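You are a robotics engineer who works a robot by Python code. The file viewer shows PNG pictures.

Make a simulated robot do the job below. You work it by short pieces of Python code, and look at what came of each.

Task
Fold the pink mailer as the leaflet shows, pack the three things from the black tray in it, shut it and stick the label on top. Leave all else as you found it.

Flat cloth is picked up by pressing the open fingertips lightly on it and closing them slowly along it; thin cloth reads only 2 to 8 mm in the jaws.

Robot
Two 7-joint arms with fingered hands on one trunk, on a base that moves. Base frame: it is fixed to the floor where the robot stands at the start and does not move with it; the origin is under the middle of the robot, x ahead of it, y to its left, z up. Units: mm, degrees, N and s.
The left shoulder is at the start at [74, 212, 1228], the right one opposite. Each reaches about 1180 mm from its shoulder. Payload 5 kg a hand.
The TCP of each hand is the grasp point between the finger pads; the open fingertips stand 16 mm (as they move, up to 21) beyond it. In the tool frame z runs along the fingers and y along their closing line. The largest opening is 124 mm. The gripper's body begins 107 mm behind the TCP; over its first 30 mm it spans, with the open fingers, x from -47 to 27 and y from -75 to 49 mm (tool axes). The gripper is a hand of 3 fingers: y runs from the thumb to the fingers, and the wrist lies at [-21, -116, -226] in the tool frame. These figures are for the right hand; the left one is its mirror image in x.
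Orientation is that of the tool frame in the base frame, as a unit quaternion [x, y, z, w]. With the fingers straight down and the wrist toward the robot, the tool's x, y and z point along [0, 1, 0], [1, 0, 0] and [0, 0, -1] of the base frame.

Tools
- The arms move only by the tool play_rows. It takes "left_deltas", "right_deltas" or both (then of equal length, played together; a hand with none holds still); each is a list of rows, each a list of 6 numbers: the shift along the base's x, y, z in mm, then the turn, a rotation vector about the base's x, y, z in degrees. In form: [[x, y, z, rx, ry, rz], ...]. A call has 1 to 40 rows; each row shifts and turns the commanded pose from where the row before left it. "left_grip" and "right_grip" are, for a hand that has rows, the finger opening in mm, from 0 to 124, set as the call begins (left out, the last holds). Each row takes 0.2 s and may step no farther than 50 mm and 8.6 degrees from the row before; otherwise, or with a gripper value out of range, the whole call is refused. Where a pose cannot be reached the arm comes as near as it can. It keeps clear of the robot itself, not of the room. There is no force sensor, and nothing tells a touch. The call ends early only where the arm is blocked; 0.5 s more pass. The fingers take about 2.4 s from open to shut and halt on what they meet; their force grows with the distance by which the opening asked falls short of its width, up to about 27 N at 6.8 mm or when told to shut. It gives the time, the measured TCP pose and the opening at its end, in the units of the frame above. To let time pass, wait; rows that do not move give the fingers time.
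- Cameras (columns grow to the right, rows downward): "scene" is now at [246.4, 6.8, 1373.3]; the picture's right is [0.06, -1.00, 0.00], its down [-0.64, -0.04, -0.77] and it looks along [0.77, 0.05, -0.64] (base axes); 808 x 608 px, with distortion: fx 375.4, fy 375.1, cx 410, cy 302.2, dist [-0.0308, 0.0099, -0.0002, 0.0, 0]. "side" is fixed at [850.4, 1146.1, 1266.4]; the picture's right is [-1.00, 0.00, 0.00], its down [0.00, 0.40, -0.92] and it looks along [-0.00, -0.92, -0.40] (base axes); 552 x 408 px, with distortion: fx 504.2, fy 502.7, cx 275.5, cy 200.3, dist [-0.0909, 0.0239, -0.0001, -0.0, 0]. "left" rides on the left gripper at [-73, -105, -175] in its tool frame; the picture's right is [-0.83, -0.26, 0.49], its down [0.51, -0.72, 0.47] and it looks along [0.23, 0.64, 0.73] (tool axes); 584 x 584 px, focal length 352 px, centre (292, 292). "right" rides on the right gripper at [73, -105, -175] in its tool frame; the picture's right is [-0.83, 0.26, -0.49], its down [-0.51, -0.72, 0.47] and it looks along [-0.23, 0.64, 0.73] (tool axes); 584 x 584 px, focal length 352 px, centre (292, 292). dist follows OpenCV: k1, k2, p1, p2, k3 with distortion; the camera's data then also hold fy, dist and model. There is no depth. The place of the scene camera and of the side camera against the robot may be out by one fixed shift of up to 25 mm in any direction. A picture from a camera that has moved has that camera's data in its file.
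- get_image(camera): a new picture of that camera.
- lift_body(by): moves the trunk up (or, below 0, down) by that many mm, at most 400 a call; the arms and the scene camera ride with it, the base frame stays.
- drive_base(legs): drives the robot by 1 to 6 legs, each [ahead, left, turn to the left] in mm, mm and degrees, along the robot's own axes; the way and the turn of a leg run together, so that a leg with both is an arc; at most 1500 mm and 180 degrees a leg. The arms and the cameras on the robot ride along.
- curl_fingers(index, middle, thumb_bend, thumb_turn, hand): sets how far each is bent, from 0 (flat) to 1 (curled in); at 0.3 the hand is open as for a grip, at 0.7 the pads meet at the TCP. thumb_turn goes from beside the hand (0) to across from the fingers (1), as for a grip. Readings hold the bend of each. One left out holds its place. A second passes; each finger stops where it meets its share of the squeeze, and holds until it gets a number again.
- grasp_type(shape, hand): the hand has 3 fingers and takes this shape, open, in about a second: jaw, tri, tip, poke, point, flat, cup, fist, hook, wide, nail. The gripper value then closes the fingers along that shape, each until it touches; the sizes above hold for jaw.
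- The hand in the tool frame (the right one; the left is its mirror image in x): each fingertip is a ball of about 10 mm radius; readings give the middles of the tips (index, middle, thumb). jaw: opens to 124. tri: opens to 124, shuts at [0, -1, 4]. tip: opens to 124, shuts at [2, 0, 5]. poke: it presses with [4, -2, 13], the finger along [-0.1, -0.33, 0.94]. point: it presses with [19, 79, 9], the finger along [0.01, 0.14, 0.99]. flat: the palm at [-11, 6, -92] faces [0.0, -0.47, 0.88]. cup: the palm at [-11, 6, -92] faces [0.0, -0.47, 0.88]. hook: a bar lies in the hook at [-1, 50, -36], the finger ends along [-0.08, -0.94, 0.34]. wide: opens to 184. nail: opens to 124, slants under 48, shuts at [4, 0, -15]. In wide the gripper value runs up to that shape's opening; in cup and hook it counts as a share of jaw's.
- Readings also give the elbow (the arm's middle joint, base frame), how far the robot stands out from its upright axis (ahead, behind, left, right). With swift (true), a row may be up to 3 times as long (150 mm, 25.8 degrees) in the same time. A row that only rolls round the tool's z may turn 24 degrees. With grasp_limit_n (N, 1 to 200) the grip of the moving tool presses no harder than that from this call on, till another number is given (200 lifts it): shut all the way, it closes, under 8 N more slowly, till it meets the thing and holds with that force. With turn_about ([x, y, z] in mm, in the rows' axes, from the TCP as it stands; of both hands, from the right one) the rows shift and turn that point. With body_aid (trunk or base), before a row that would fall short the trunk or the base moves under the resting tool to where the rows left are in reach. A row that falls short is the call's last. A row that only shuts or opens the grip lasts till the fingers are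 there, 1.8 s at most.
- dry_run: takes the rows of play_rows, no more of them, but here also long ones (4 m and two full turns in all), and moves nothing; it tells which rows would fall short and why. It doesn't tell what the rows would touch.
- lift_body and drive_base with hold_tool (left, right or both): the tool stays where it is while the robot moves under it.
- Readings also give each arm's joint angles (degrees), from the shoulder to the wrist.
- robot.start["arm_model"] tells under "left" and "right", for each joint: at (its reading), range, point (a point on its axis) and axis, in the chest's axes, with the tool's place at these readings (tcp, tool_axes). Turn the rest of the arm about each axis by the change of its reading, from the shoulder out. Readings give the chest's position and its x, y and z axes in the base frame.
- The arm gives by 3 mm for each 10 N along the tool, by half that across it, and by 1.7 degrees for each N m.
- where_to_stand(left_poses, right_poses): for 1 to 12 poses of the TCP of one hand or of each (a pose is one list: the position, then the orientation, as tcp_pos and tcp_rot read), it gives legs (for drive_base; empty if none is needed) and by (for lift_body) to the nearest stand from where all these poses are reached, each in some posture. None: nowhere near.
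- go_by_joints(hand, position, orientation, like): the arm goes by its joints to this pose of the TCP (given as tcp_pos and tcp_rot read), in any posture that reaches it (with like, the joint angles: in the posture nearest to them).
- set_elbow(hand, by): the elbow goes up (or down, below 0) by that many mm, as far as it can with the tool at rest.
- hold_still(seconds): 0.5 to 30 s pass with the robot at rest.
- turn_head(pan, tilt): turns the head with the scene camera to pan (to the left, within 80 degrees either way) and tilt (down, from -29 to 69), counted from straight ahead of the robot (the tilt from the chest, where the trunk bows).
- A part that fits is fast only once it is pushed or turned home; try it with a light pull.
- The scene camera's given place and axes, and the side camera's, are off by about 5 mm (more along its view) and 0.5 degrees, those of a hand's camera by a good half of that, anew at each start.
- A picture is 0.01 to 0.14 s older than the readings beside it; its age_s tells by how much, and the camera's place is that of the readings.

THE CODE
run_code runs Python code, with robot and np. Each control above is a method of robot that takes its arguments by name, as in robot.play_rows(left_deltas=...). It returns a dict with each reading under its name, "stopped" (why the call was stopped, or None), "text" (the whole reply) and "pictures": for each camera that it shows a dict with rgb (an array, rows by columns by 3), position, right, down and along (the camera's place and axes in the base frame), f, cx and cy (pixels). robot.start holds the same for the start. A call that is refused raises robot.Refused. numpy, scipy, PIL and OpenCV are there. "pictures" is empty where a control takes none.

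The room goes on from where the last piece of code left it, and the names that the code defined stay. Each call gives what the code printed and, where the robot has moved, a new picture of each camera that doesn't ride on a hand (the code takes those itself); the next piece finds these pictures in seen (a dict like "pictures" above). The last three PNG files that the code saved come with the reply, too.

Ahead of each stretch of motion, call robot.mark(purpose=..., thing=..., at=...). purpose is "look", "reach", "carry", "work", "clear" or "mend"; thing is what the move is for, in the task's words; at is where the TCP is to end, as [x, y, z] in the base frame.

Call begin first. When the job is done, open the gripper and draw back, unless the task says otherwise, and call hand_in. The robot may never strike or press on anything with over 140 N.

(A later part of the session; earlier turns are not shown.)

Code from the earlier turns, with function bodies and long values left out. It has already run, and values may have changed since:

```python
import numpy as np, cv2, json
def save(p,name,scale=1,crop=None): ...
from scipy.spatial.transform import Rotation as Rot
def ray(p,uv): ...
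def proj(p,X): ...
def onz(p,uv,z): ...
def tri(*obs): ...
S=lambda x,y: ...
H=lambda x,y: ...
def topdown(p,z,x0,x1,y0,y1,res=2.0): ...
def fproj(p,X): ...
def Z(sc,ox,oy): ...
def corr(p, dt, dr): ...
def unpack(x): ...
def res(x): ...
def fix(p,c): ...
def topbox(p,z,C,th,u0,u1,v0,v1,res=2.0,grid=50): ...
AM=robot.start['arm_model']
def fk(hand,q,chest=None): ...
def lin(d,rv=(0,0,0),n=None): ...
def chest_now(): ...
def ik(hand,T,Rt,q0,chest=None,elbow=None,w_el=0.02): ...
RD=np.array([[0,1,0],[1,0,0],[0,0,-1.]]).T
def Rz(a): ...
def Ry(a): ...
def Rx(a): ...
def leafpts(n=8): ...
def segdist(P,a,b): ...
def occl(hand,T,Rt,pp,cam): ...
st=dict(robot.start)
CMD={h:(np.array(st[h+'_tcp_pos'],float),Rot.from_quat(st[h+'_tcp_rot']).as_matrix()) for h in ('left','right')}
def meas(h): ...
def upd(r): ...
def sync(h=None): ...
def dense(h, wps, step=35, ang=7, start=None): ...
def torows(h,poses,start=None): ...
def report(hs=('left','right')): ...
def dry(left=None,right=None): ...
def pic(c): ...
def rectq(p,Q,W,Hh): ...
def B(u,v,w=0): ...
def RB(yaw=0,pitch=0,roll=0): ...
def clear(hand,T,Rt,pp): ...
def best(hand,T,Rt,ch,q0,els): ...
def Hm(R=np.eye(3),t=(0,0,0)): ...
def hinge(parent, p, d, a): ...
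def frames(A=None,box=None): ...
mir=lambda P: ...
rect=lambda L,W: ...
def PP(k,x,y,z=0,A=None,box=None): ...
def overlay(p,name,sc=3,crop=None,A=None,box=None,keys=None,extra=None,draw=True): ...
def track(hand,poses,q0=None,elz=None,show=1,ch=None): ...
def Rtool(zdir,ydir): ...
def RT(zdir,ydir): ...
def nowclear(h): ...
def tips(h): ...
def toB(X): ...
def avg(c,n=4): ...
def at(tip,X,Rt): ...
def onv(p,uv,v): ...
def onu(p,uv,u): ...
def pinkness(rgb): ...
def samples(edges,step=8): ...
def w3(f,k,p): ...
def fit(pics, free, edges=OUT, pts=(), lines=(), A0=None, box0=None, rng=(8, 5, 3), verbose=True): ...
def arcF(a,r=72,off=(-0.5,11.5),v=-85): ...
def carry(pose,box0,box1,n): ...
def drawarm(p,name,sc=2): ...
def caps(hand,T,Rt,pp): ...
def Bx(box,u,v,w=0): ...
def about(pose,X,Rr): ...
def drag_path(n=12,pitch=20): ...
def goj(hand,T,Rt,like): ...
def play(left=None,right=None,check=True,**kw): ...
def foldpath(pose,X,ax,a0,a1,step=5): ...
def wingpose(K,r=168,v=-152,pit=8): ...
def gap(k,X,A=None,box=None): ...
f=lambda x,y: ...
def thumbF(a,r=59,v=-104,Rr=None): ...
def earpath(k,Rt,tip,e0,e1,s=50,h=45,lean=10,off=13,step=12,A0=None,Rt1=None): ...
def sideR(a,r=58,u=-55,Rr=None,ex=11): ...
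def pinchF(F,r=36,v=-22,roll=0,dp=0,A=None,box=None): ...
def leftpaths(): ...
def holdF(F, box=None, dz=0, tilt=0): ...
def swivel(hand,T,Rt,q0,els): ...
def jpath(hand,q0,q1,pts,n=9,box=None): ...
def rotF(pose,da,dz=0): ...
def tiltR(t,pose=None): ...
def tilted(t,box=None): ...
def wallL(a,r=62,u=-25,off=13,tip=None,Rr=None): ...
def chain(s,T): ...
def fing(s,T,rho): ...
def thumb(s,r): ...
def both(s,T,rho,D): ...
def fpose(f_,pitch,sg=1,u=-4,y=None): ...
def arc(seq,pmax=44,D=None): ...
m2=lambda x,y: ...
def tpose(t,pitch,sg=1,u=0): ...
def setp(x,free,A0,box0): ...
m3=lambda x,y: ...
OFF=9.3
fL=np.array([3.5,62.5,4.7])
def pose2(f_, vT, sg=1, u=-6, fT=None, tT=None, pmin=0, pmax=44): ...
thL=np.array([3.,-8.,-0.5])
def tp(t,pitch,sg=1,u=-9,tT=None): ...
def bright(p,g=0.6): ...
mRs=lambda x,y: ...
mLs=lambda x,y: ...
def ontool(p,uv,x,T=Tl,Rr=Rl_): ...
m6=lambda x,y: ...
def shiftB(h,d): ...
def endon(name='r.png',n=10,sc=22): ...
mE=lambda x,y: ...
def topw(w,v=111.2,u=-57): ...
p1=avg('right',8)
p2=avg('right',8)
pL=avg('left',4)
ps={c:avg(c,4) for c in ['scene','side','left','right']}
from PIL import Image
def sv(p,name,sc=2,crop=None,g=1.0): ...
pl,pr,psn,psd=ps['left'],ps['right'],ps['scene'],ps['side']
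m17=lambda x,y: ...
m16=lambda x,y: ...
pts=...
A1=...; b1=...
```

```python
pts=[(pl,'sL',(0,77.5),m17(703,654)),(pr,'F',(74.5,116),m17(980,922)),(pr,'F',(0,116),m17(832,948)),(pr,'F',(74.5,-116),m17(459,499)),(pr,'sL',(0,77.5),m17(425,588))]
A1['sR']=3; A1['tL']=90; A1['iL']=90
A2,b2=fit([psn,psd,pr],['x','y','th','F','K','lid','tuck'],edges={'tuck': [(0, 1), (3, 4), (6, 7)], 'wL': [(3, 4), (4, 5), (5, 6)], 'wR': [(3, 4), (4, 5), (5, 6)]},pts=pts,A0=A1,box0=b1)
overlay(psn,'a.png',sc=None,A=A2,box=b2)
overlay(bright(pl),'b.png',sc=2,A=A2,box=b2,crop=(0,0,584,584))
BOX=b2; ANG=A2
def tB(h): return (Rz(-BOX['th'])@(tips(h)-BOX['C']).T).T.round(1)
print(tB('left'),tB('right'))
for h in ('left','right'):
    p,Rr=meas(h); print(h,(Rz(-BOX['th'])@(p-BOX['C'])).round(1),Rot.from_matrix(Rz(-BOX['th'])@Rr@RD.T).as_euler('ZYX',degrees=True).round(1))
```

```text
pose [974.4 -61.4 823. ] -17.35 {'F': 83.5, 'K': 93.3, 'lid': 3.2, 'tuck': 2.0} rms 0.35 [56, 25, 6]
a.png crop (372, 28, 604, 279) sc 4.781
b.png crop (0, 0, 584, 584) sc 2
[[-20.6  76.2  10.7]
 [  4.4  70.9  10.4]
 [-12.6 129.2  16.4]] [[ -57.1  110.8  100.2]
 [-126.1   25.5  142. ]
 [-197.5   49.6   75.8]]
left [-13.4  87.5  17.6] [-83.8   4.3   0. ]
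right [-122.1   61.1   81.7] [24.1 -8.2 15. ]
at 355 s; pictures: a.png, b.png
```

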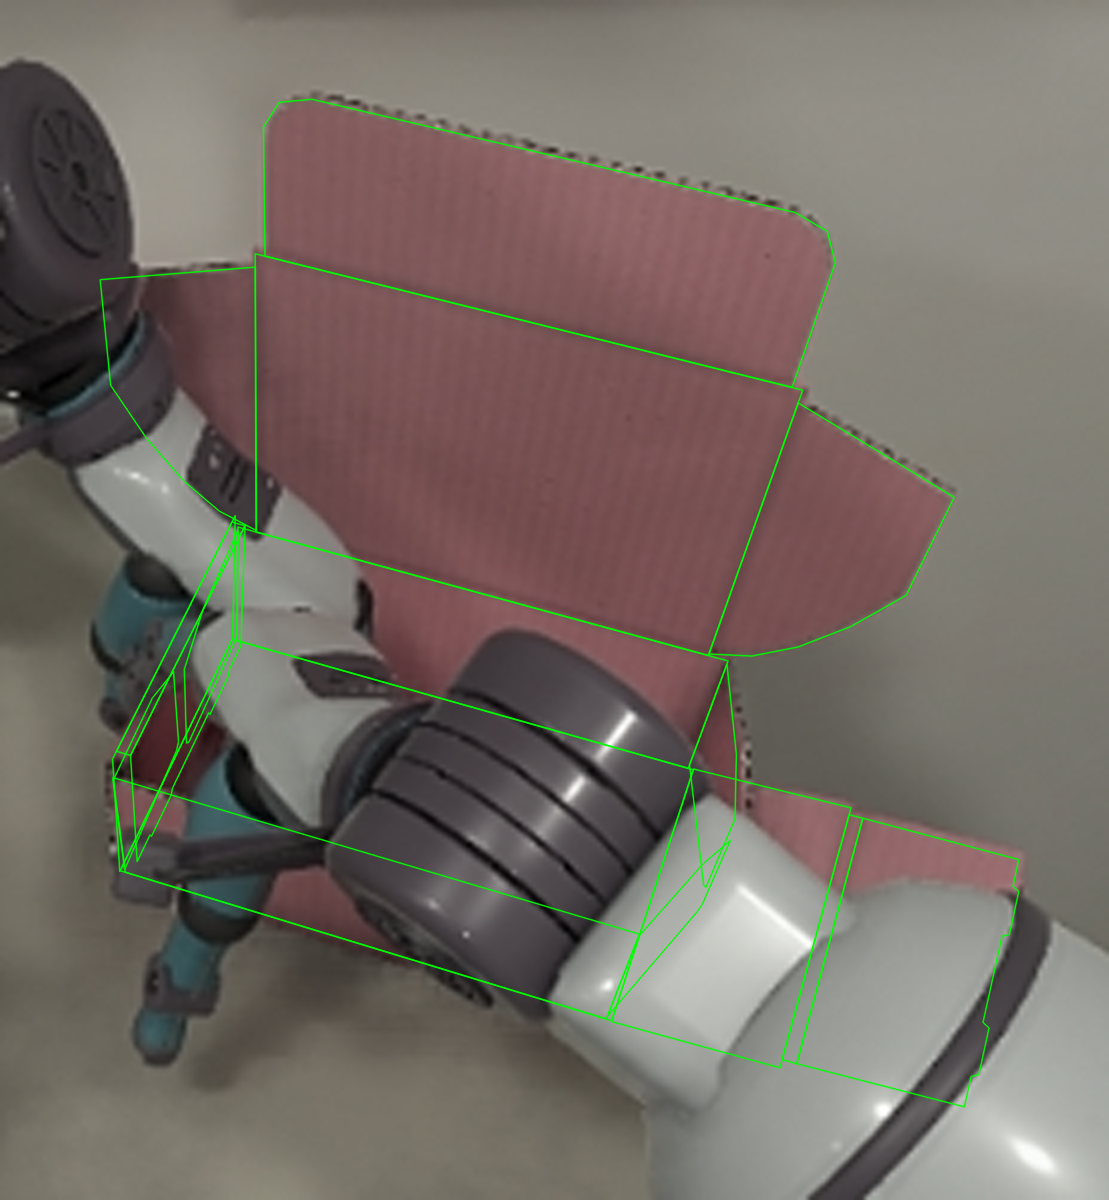

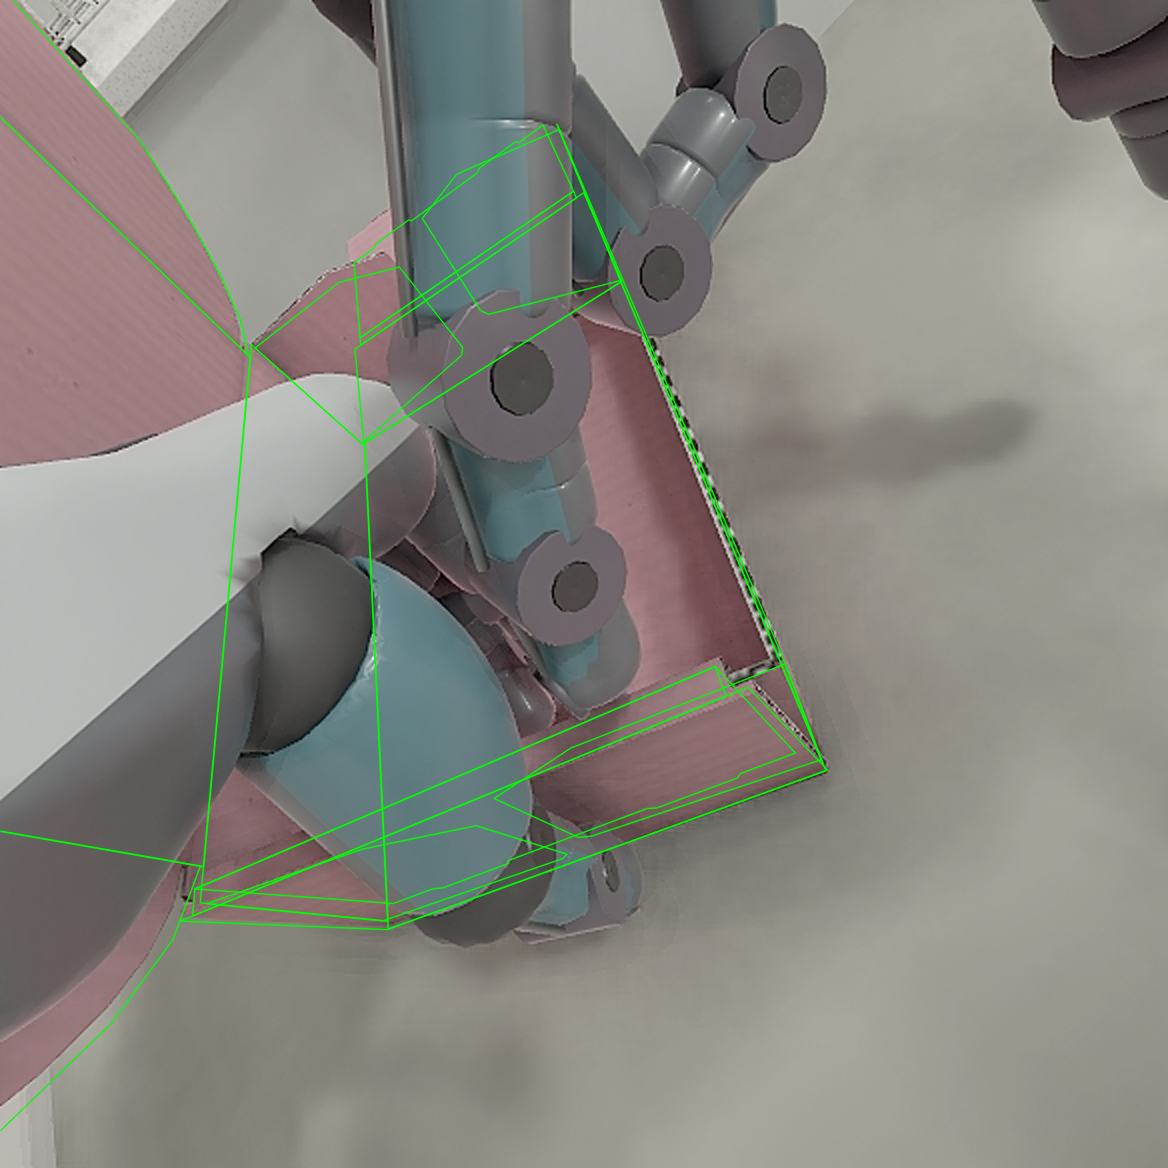

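```python
print(AM['right']['range']); print(AM['left']['range']); print('OFF',OFF)
report()
for h in ('left','right'): print(h,fk(h,st[h+'_joint angles'])[2][1].round(0))
fR=fL*[-1,1,1]; thR=thL*[-1,1,1]
def fposeR(f_,pitch,u=-6,tip=None,roll=0,box=None):
    box=box or BOX
    return at(fR if tip is None else tip,Bx(box,u,-f_[0],f_[1]),Rz(box['th']+90)@Ry(-pitch)@Rx(roll)@RD)
BT={'C':np.array([965,-5,823.]),'th':-8.}
for box in (BOX,BT):
  print('box',box['th'])
  seq=[(20,0,50,60),(40,0,50,58),(55,0,50,55),(75,0,50,50),(90,0,50,44),(90,45,50,44),(90,90,50,44),(90,120,50,28),(90,150,50,10),(90,178,50,0)]
  P=[fposeR(fing(s,T,r),p,box=box) for s,T,r,p in seq]
  print('from current'); 
  way=dense('right',[P[0]],step=60,ang=12)
  o=track('right',way,show=100)
  o=track('right',P,q0=o[-1][0])
```

```text
[[-66.0, 170.0], [-23.0, 147.0], [-147.0, 147.0], [2.0, 144.0], [-164.0, 164.0], [-115.0, 115.0], [-172.0, 172.0]]
[[-66.0, 170.0], [-23.0, 147.0], [-147.0, 147.0], [2.0, 144.0], [-164.0, 164.0], [-115.0, 115.0], [-172.0, 172.0]]
OFF 9.3
left tcp [987.7  26.1 840.6] err [-1.4  2.  -1.3] [ 0.2 -0.1  0.2] grip 39.1 elbow [772.6, 341.5, 1358.0] q [99.2, 16.2, -135.5, 71.0, -24.0, 37.5, 90.4]
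right tcp [876.   33.3 904.7] err [0.4 1.8 1.1] [-0.  -0.2  0. ] grip 140.5 elbow [498.7, -417.3, 999.1] q [31.7, 31.5, -49.3, 118.5, 12.4, -67.6, 57.6]
left [ 305.  230. 1375.]
right [ 306. -194. 1375.]
box -17.345233490641572
from current
0 [876. -20. 890.] [ 26.  40. -45. 118.  17. -49.  50.] 0.0 [ 448. -479. 1017.] {}
6 [ 881. -327.  807.] [ 42.  52. -71.  54.   5.  81.  47.] 0.0 [ 496. -548. 1114.] {}
0 [ 881. -327.  807.] [ 42.  52. -71.  54.   5.  81.  47.] 0.0 [ 496. -548. 1114.] {}
1 [ 887. -310.  850.] [ 42.  57. -69.  65.   4.  73.  49.] 0.0 [ 481. -574. 1141.] {}
2 [ 893. -289.  877.] [ 43.  59. -68.  73.   1.  66.  53.] 0.0 [ 475. -587. 1159.] {}
3 [ 904. -255.  903.] [ 45.  61. -67.  80.  -4.  56.  58.] 0.0 [ 477. -595. 1176.] {}
4 [ 913. -227.  914.] [ 49.  62. -69.  86. -11.  48.  65.] 0.0 [ 487. -598. 1189.] {}
5 [ 925. -188.  906.] [ 50.  58. -70.  86. -12.  45.  66.] 0.0 [ 505. -582. 1176.] {}
6 [ 932. -166.  872.] [ 50.  54. -72.  82. -11.  45.  63.] 0.0 [ 521. -562. 1155.] {}
7 [ 929. -175.  859.] [ 59.  57. -81.  88. -30.  35.  83.] 0.0 [ 539. -574. 1197.] {}
8 [ 923. -194.  855.] [ 70.  57. -91.  92. -61.  34. 115.] 0.0 [ 565. -574. 1240.] {}
9 [ 917. -215.  853.] [ 75.  57. -94.  94. -75.  39. 130.] 0.0 [ 576. -572. 1257.] {}
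box -8.0
from current
0 [881. -13. 890.] [ 26.  39. -45. 117.  19. -48.  48.] 0.0 [ 454. -476. 1016.] {}
6 [ 916. -282.  807.] [  34.   32.  -21.   42.  136.  -96. -113.] 0.0 [ 520. -434. 1020.] {}
0 [ 916. -282.  807.] [  34.   32.  -21.   42.  136.  -96. -113.] 0.0 [ 520. -434. 1020.] {}
1 [ 919. -264.  850.] [  30.   34.  -18.   56.  135.  -89. -106.] 0.0 [ 491. -452. 1016.] {}
2 [ 922. -243.  877.] [  29.   35.  -18.   64.  132.  -84. -100.] 0.0 [ 479. -462. 1017.] {}
3 [ 927. -207.  903.] [ 28.  36. -19.  73. 128. -77. -94.] 0.0 [ 475. -468. 1019.] {}
4 [ 931. -178.  914.] [ 29.  37. -21.  79. 121. -72. -87.] 0.0 [ 480. -471. 1024.] {}
5 [ 937. -138.  906.] [ 30.  35. -24.  80. 121. -69. -87.] 0.0 [ 490. -458. 1019.] {}
6 [ 940. -115.  872.] [ 31.  33. -28.  76. 121. -67. -91.] 0.0 [ 497. -443. 1013.] {}
7 [ 939. -125.  859.] [ 33.  36. -30.  82. 104. -65. -77.] 0.0 [ 506. -458. 1029.] {}
8 [ 936. -144.  855.] [ 37.  37. -34.  88.  86. -70. -62.] 0.0 [ 525. -464. 1045.] {}
9 [ 933. -166.  853.] [ 39.  37. -36.  90.  77. -75. -57.] 0.0 [ 535. -466. 1054.] {}
at 355 s; pictures: none, as the robot has not moved
```

```python
print('counter',onz(psn,m16(1207,120),900).round(0),onz(psn,m16(1290,205),900).round(0),onz(psn,m16(1095,660),0).round(0),onz(psn,m16(1140,830),0).round(0))
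jawF=np.array([3.5,71.5,4.5]); jawT=np.array([0,-72,2.])
RLe=RB(-90,15,15)
pL=CMD['left']
Lh=at(jawF,B(-4,-160,105),RLe)
wl=[(pL[0]+Rz(BOX['th'])@np.array([0,3,12.]),pL[1],12),(B(-18,80,110),RB(-86,2,6),40),(B(-12,0,112),RB(-90,12,13),40),Lh]
PL=dense('left',wl,step=40)
pR=CMD['right']
wr=[(pR[0]+Rz(BOX['th'])@np.array([-15,-15,35.]),pR[1],25),(B(-110,-110,150),RB(62,10,6),45),(B(-50,-290,130),RB(88,25,0),45),fposeR((315,55),52)]
PR=dense('right',wr,step=45,ang=8)
print(len(PL),len(PR))
PL2=[pL]*4+PL
oR=track('right',PR,show=2); oL=track('left',PL,show=2,elz=1350)
def inter(pl_,ol,pr_,or_):
    best=(999,)
    for n1,a,b,r in caps('left',pl_[0],pl_[1],ol[2]):
        P=np.linspace(a,b,8)
        for n2,c,d,r2 in caps('right',pr_[0],pr_[1],or_[2]):
            dd=segdist(P,c,d).min()-r-r2
            if dd<best[0]: best=(round(dd),n1,n2)
    return best
oL2=[(None,None,fk('left',st['left_joint angles'])[2])]*4+oL
n=max(len(PL2),len(PR))
print([inter(PL2[min(i,len(PL2)-1)],oL2[min(i,len(PL2)-1)],PR[min(i,len(PR)-1)],oR[min(i,len(PR)-1)]) for i in range(0,n,2)])
dry(left=PL2,right=PR)
```

```text
counter [1346. -793.  900.] [1164. -851.  900.] [  668. -1048.     0.] [  302. -1062.     0.]
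10 16
0 [866.  27. 921.] [ 31.  32. -48. 121.  13. -70.  57.] 0.0 [ 496. -425. 1000.] {'disp': (111, 'thumb')}
2 [853.  -9. 945.] [ 29.  37. -43. 125.  22. -68.  47.] 0.0 [ 477. -459. 1014.] {}
4 [845. -71. 959.] [ 26.  43. -34. 125.  40. -61.  24.] 0.0 [ 446. -507. 1040.] {}
6 [ 837. -134.  973.] [ 23.  48. -25. 123.  60. -60.  -2.] 0.0 [ 423. -540. 1064.] {}
8 [ 838. -209.  965.] [ 14.  51. -13. 116.  82. -56. -30.] 0.0 [ 374. -562. 1075.] {}
10 [ 839. -285.  957.] [ 10.  51.  -4. 107. 100. -63. -58.] 0.0 [ 354. -564. 1074.] {}
12 [ 845. -342.  923.] [  9.  49.  -2.  93. 115. -70. -79.] 0.0 [ 352. -553. 1060.] {}
14 [ 854. -380.  862.] [ 14.  44.  -5.  73. 129. -80. -98.] 0.0 [ 378. -526. 1037.] {}
15 [ 859. -400.  832.] [  19.   42.   -7.   59.  134.  -88. -106.] 0.0 [ 410. -509. 1029.] {}
0 [990.  26. 848.] [  99.   17. -134.   71.  -27.   39.   92.] 0.0 [ 769.  347. 1357.] {'shelf': (113, 'bulb')}
2 [986.  24. 893.] [ 101.   22. -129.   77.  -31.   38.   93.] 0.0 [ 759.  385. 1375.] {'shelf': (100, 'bulb')}
4 [975.  -6. 934.] [  97.   28. -118.   83.  -39.   37.   94.] 0.0 [ 742.  426. 1353.] {'shelf': (109, 'bulb')}
6 [963. -58. 935.] [  96.   26. -118.   84.  -28.   31.   82.] 0.0 [ 747.  413. 1344.] {}
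8 [ 947. -116.  920.] [  95.   21. -120.   84.  -22.   25.   78.] 0.0 [ 760.  375. 1336.] {}
9 [ 939. -145.  913.] [  95.   18. -121.   84.  -16.   23.   74.] 0.0 [ 766.  353. 1334.] {}
[(21, 'palm', 'fing'), (30, 'palm', 'fing'), (52, 'palm', 'fing'), (79, 'palm', 'fing'), (96, 'fing', 'fing'), (107, 'fing', 'fing'), (98, 'fing', 'fing'), (109, 'fing', 'fing')]
every row is in reach
left fingertips at the last pose, as now bent (base frame): [[926.0, -154.0, 907.0], [947.0, -167.0, 916.0], [954.0, -109.0, 899.0]]
right fingertips at the last pose, as now bent (base frame): [[855.0, -346.0, 897.0], [855.0, -460.0, 867.0], [826.0, -435.0, 773.0]]
at 355 s; pictures: scene, side
```

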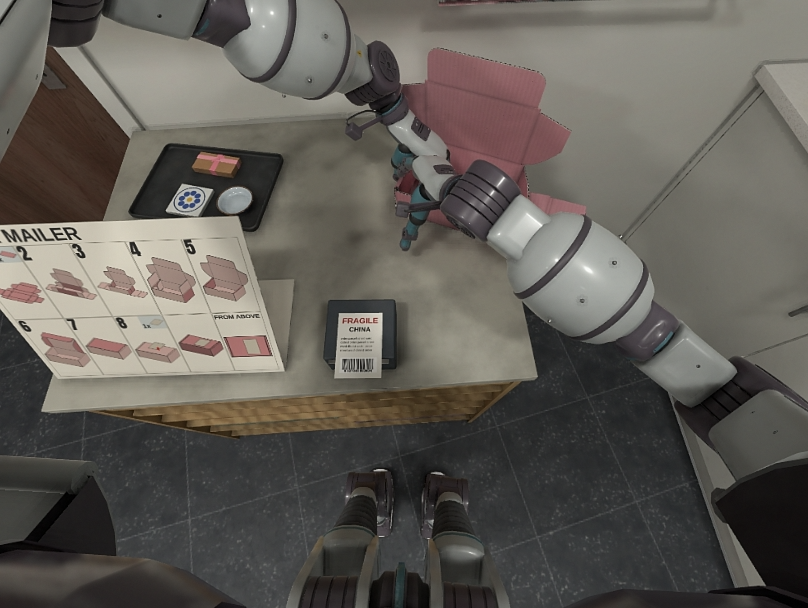

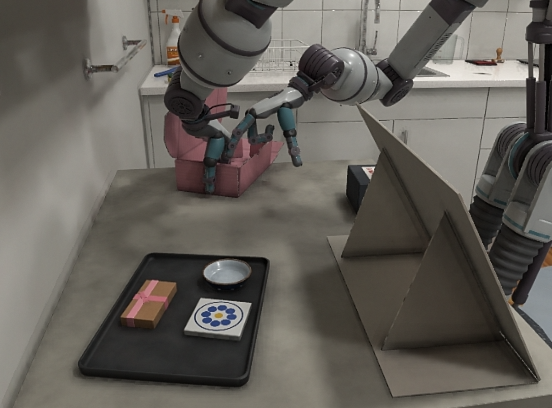

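```python
PL2=[PL[0]]+[PL[1]]*3+PL[2:]
robot.mark(purpose='reach',thing='right side wall and right ears of the pink mailer',at=[float(x) for x in PR[-1][0]])
r=play(left=PL2,right=PR,lg=124,grasp_limit_n=200)
print(nowclear('left'),nowclear('right'))
r=upd(robot.curl_fingers(hand='right',index=.366,middle=.366,thumb_bend=.67,thumb_turn=1.0))
print(st['right_fingertips'],st['right_bend'],st['left_fingertips'],st['left_shape'])
ps={c:avg(c,4) for c in ['scene','side','left','right']}
overlay(ps['scene'],'a.png',sc=None,draw=False)
sv(ps['left'],'b.png',1.7,g=1.3)
sv(ps['right'],'c.png',1.7,g=1.3)
```

```text
left tcp [ 936.1 -143.9  910.6] err [-3.3  0.9 -2.2] [ 0.3 -0.1  0.2] grip 115.9 elbow [760.1, 366.6, 1310.0] q [91.7, 20.1, -116.0, 83.8, -29.3, 23.7, 83.5]
right tcp [ 859.7 -397.1  833. ] err [0.9 2.4 1.4] [ 0.1  0.  -0.3] grip 140.7 elbow [411.3, -532.9, 1054.0] q [20.3, 46.6, -17.5, 59.7, 143.5, -83.9, -110.3]
{} {}
[[7.7, 61.9, 5.3], [-14.0, -0.7, -37.9], [-0.1, -15.4, 4.3]] [0.36, 0.84, 0.68, 1.0] [[-9.2, 69.3, 3.8], [16.0, 72.6, 5.0], [0.6, -71.6, 1.4]] jaw
a.png crop (372, 28, 604, 278) sc 4.8
at 361 s; pictures: scene, side, a.png, b.png, c.png
```

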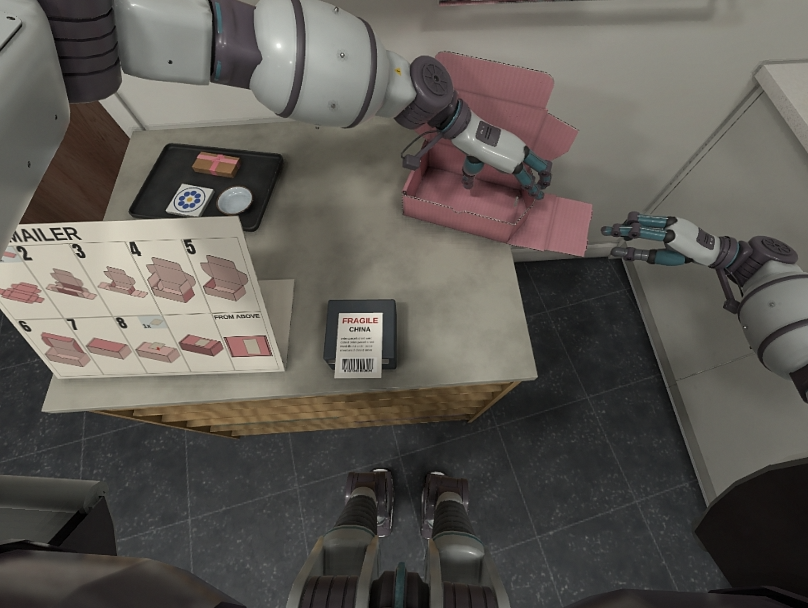

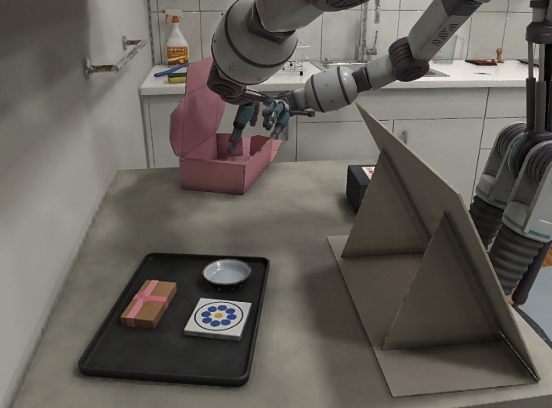

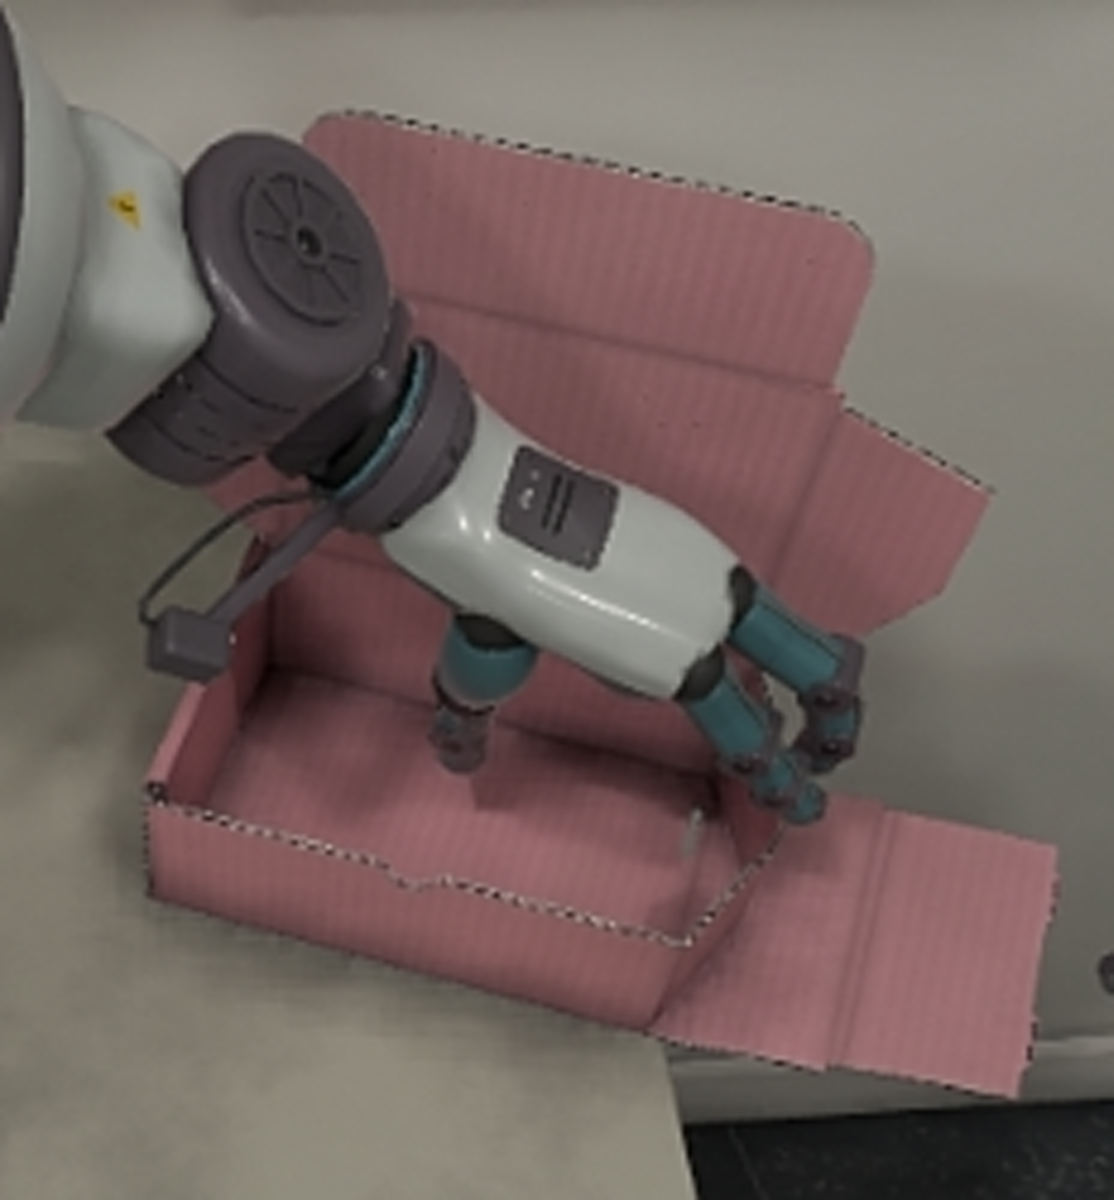

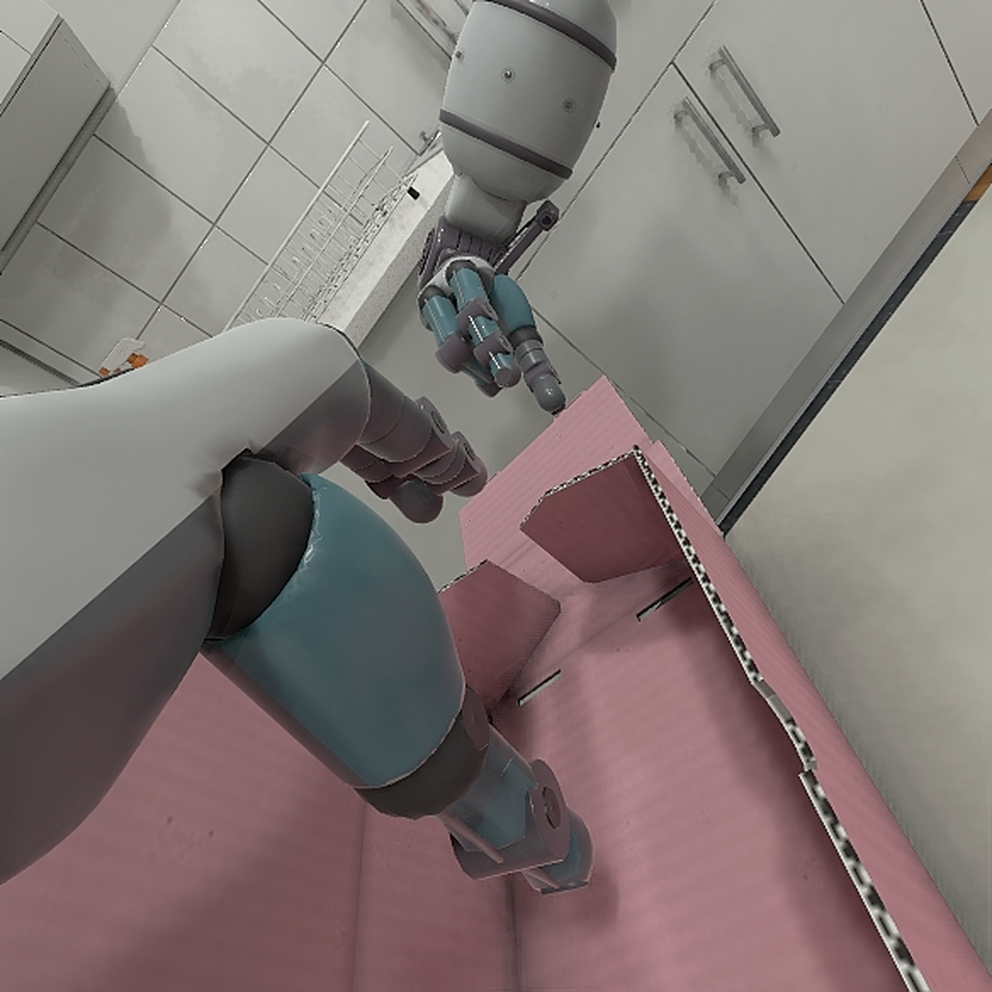

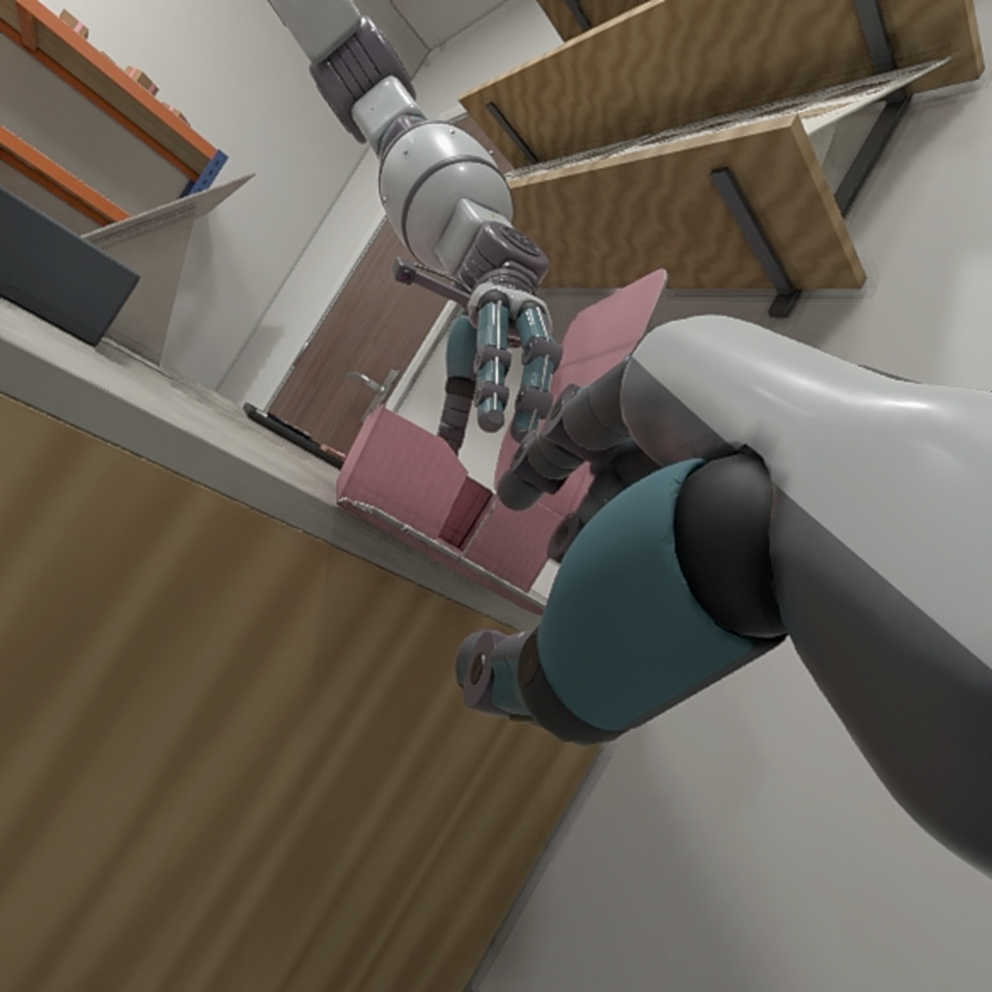

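```python
pl,pr,psn,psd=ps['left'],ps['right'],ps['scene'],ps['side']
ms=lambda x,y:(372+(x+.5)/4.8-.5,28+(y+.5)/4.8-.5)
A0=dict(ANG); A0['eFR']=60; A0['eBR']=60
pts=[(psn,'F',(0,-116),ms(152,895)),(psn,'F',(0,116),ms(648,1030)),(psn,'F',(74.5,116),ms(690,943)),(psn,'iR',(73,71.5),ms(1057,847)),(psn,'iR',(73,-71.5),ms(1015,1098)),
 (pl,'F',(74.5,116),m17(637,449)),(pl,'eFR',(72,-57),m17(521,526)),(pl,'eFR',(47,-69.5),m17(545,492)),(pl,'eFR',(70.5,-4),m17(583,582)),(pl,'eBR',(72,57),m17(487,560)),(pl,'eBR',(70.5,4),m17(560,604)),
 (pr,'eFR',(47,-69.5),m17(442,437)),(pr,'eFR',(72,-57),m17(468,472)),(pr,'eBR',(72,57),m17(495,497)),(pr,'F',(74.5,116),m17(378,407))]
A2,b2=fit([],['x','y','th','F','K','eFR','eBR','sR','iR'],edges={},pts=pts,A0=A0)
A2,b2=fit([psn,psd],['x','y','th','F','K','eFR','eBR','sR','iR','lid','tuck'],edges={'tuck': [(0, 1), (3, 4), (6, 7)], 'wL': [(3, 4), (4, 5), (5, 6)], 'wR': [(3, 4), (4, 5), (5, 6)]},pts=pts,A0=A2,box0=b2)
overlay(psn,'a.png',sc=None,A=A2,box=b2)
overlay(bright(pl),'b.png',sc=3,A=A2,box=b2,crop=(200,180,584,584))
overlay(bright(pr),'c.png',sc=6,A=A2,box=b2,crop=(180,200,360,380))
r=upd(robot.get_image(camera='side')); print(st['right_bend'])
```

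```text
pose [968.2 -74.4 823. ] -15.65 {'F': 84.2, 'K': 89.8, 'eFR': 68.9, 'eBR': 64.1, 'sR': 6.0, 'iR': 1.2} rms 0.32 []
[ 0.5 -0.2 -0.6  0.2 -1.5  0.3  0.1 -0.1 -0.1  0.1 -1.4 -2.2 -0.7  0.   0.1  0.8  3.7 -0.3  0.5 -0.2 -0.2  1.6  0.3 -1.  -0.3 -2.9  2.5 -0.2  4.  -3.6]
pose [966.4 -74.  823. ] -15.09 {'F': 85.1, 'K': 90.1, 'eFR': 68.5, 'eBR': 63.4, 'sR': 5.9, 'iR': 0.5, 'lid': 6.7, 'tuck': 2.0} rms 0.22 [44, 41]
a.png crop (376, 31, 611, 276) sc 4.898
b.png crop (200, 180, 584, 584) sc 3
c.png crop (180, 200, 360, 380) sc 6
[0.36, 0.84, 0.68, 1.0]
at 363 s; pictures: a.png, b.png, c.png
```

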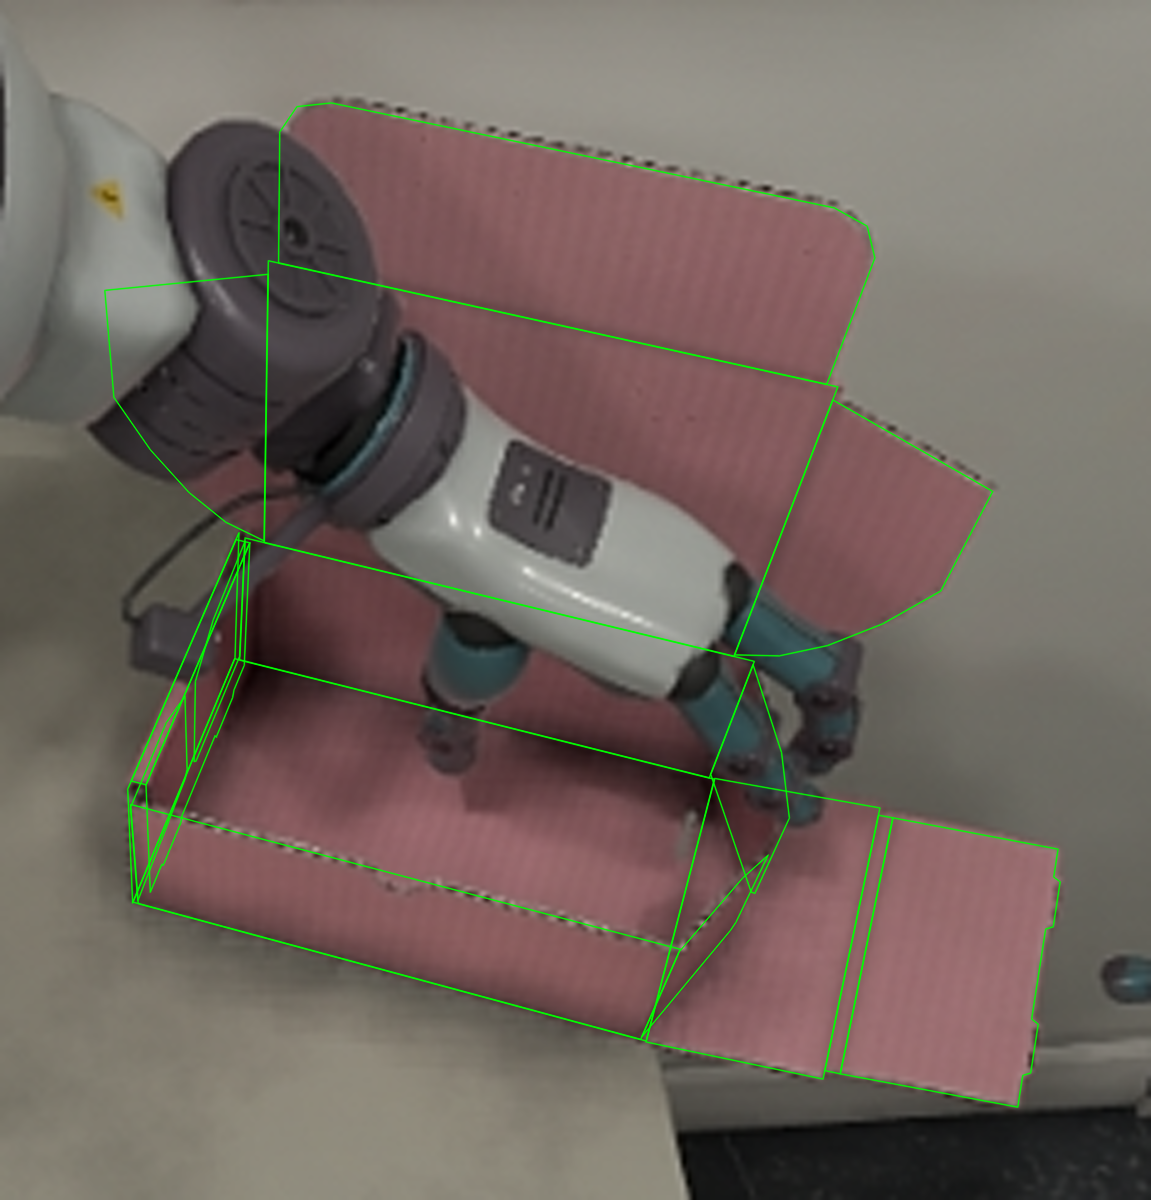

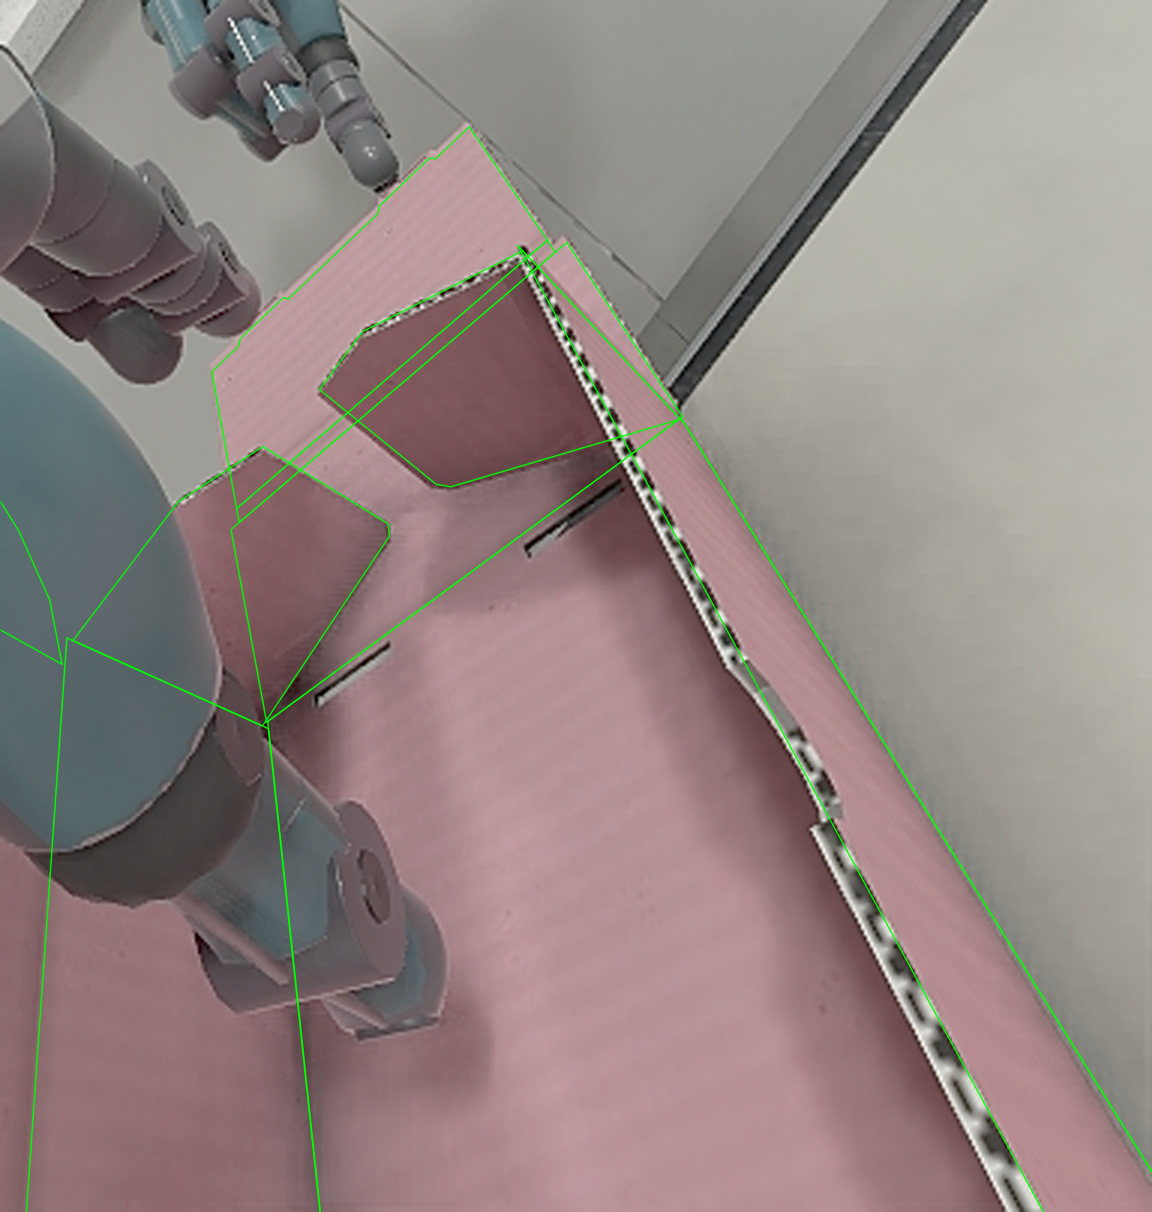

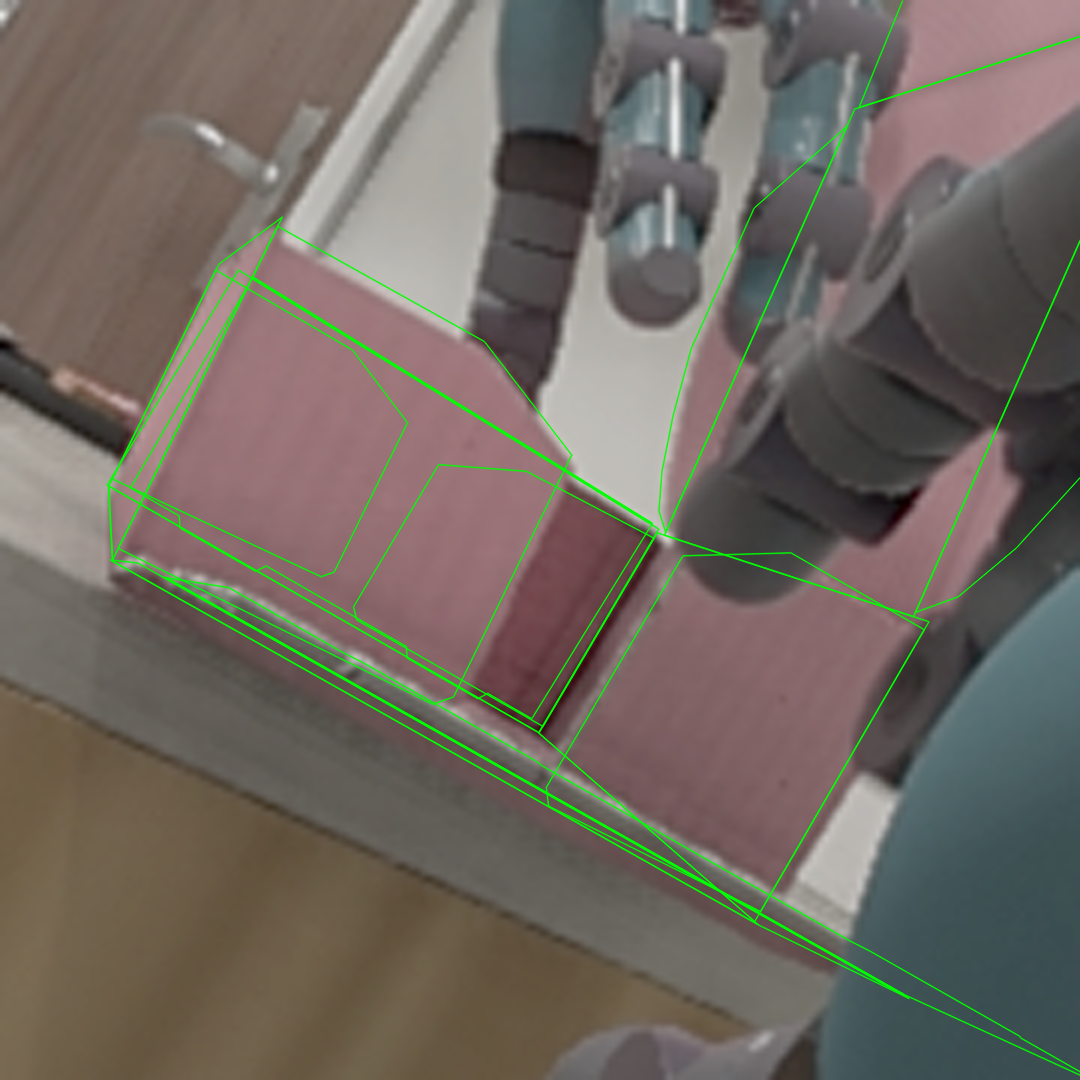

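```python
BOX,ANG=b2,A2
RLe=RB(-90,16,15)
Le=at(jawT,B(-4.0,-29.5,8.3),RLe); Le=(Le[0]+np.array([2,-1.2,0]),Le[1])
print([(Rz(-BOX['th'])@(Le[0]+Le[1]@np.array(t)-BOX['C'])).round(1) for t in st['left_fingertips']])
PL=dense('left',[(Le[0]+np.array([0,0,38.]),RLe,30),(Le[0]+np.array([0,0,8.]),RLe,15),(Le[0],RLe,4)])
robot.mark(purpose='reach',thing='right ears of the pink mailer',at=[float(x) for x in Le[0]])
r=play(left=PL)
print(tB('left'),st['right_bend'],nowclear('left'))
pl=avg('left',2); pr=avg('right',2)
overlay(bright(pl),'b.png',sc=3,crop=(200,130,584,514),draw=False)
overlay(bright(pr),'c.png',sc=6,crop=(180,200,360,380),draw=False)
```

```text
[array([ -10.2, -167.1,   43.3]), array([  14.5, -168.8,   49.4]), array([ -1.3, -30.3,   9.1])]
left tcp [ 936.1 -168.5  854.9] err [-2.4  0.3  1.9] [ 0.8 -0.2 -0. ] grip 116.8 elbow [760.0, 340.2, 1265.8] q [86.1, 16.7, -115.4, 78.9, -29.3, 20.8, 81.6]
[[ -12.5 -167.6   44.2]
 [  12.1 -169.4   50.3]
 [  -3.   -30.4   11.3]] [0.36, 0.36, 0.67, 1.0] {'leaf': (108, 'fore')}
b.png crop (200, 130, 584, 514) sc 3
c.png crop (180, 200, 360, 380) sc 6
at 365 s; pictures: scene, side, b.png, c.png
```

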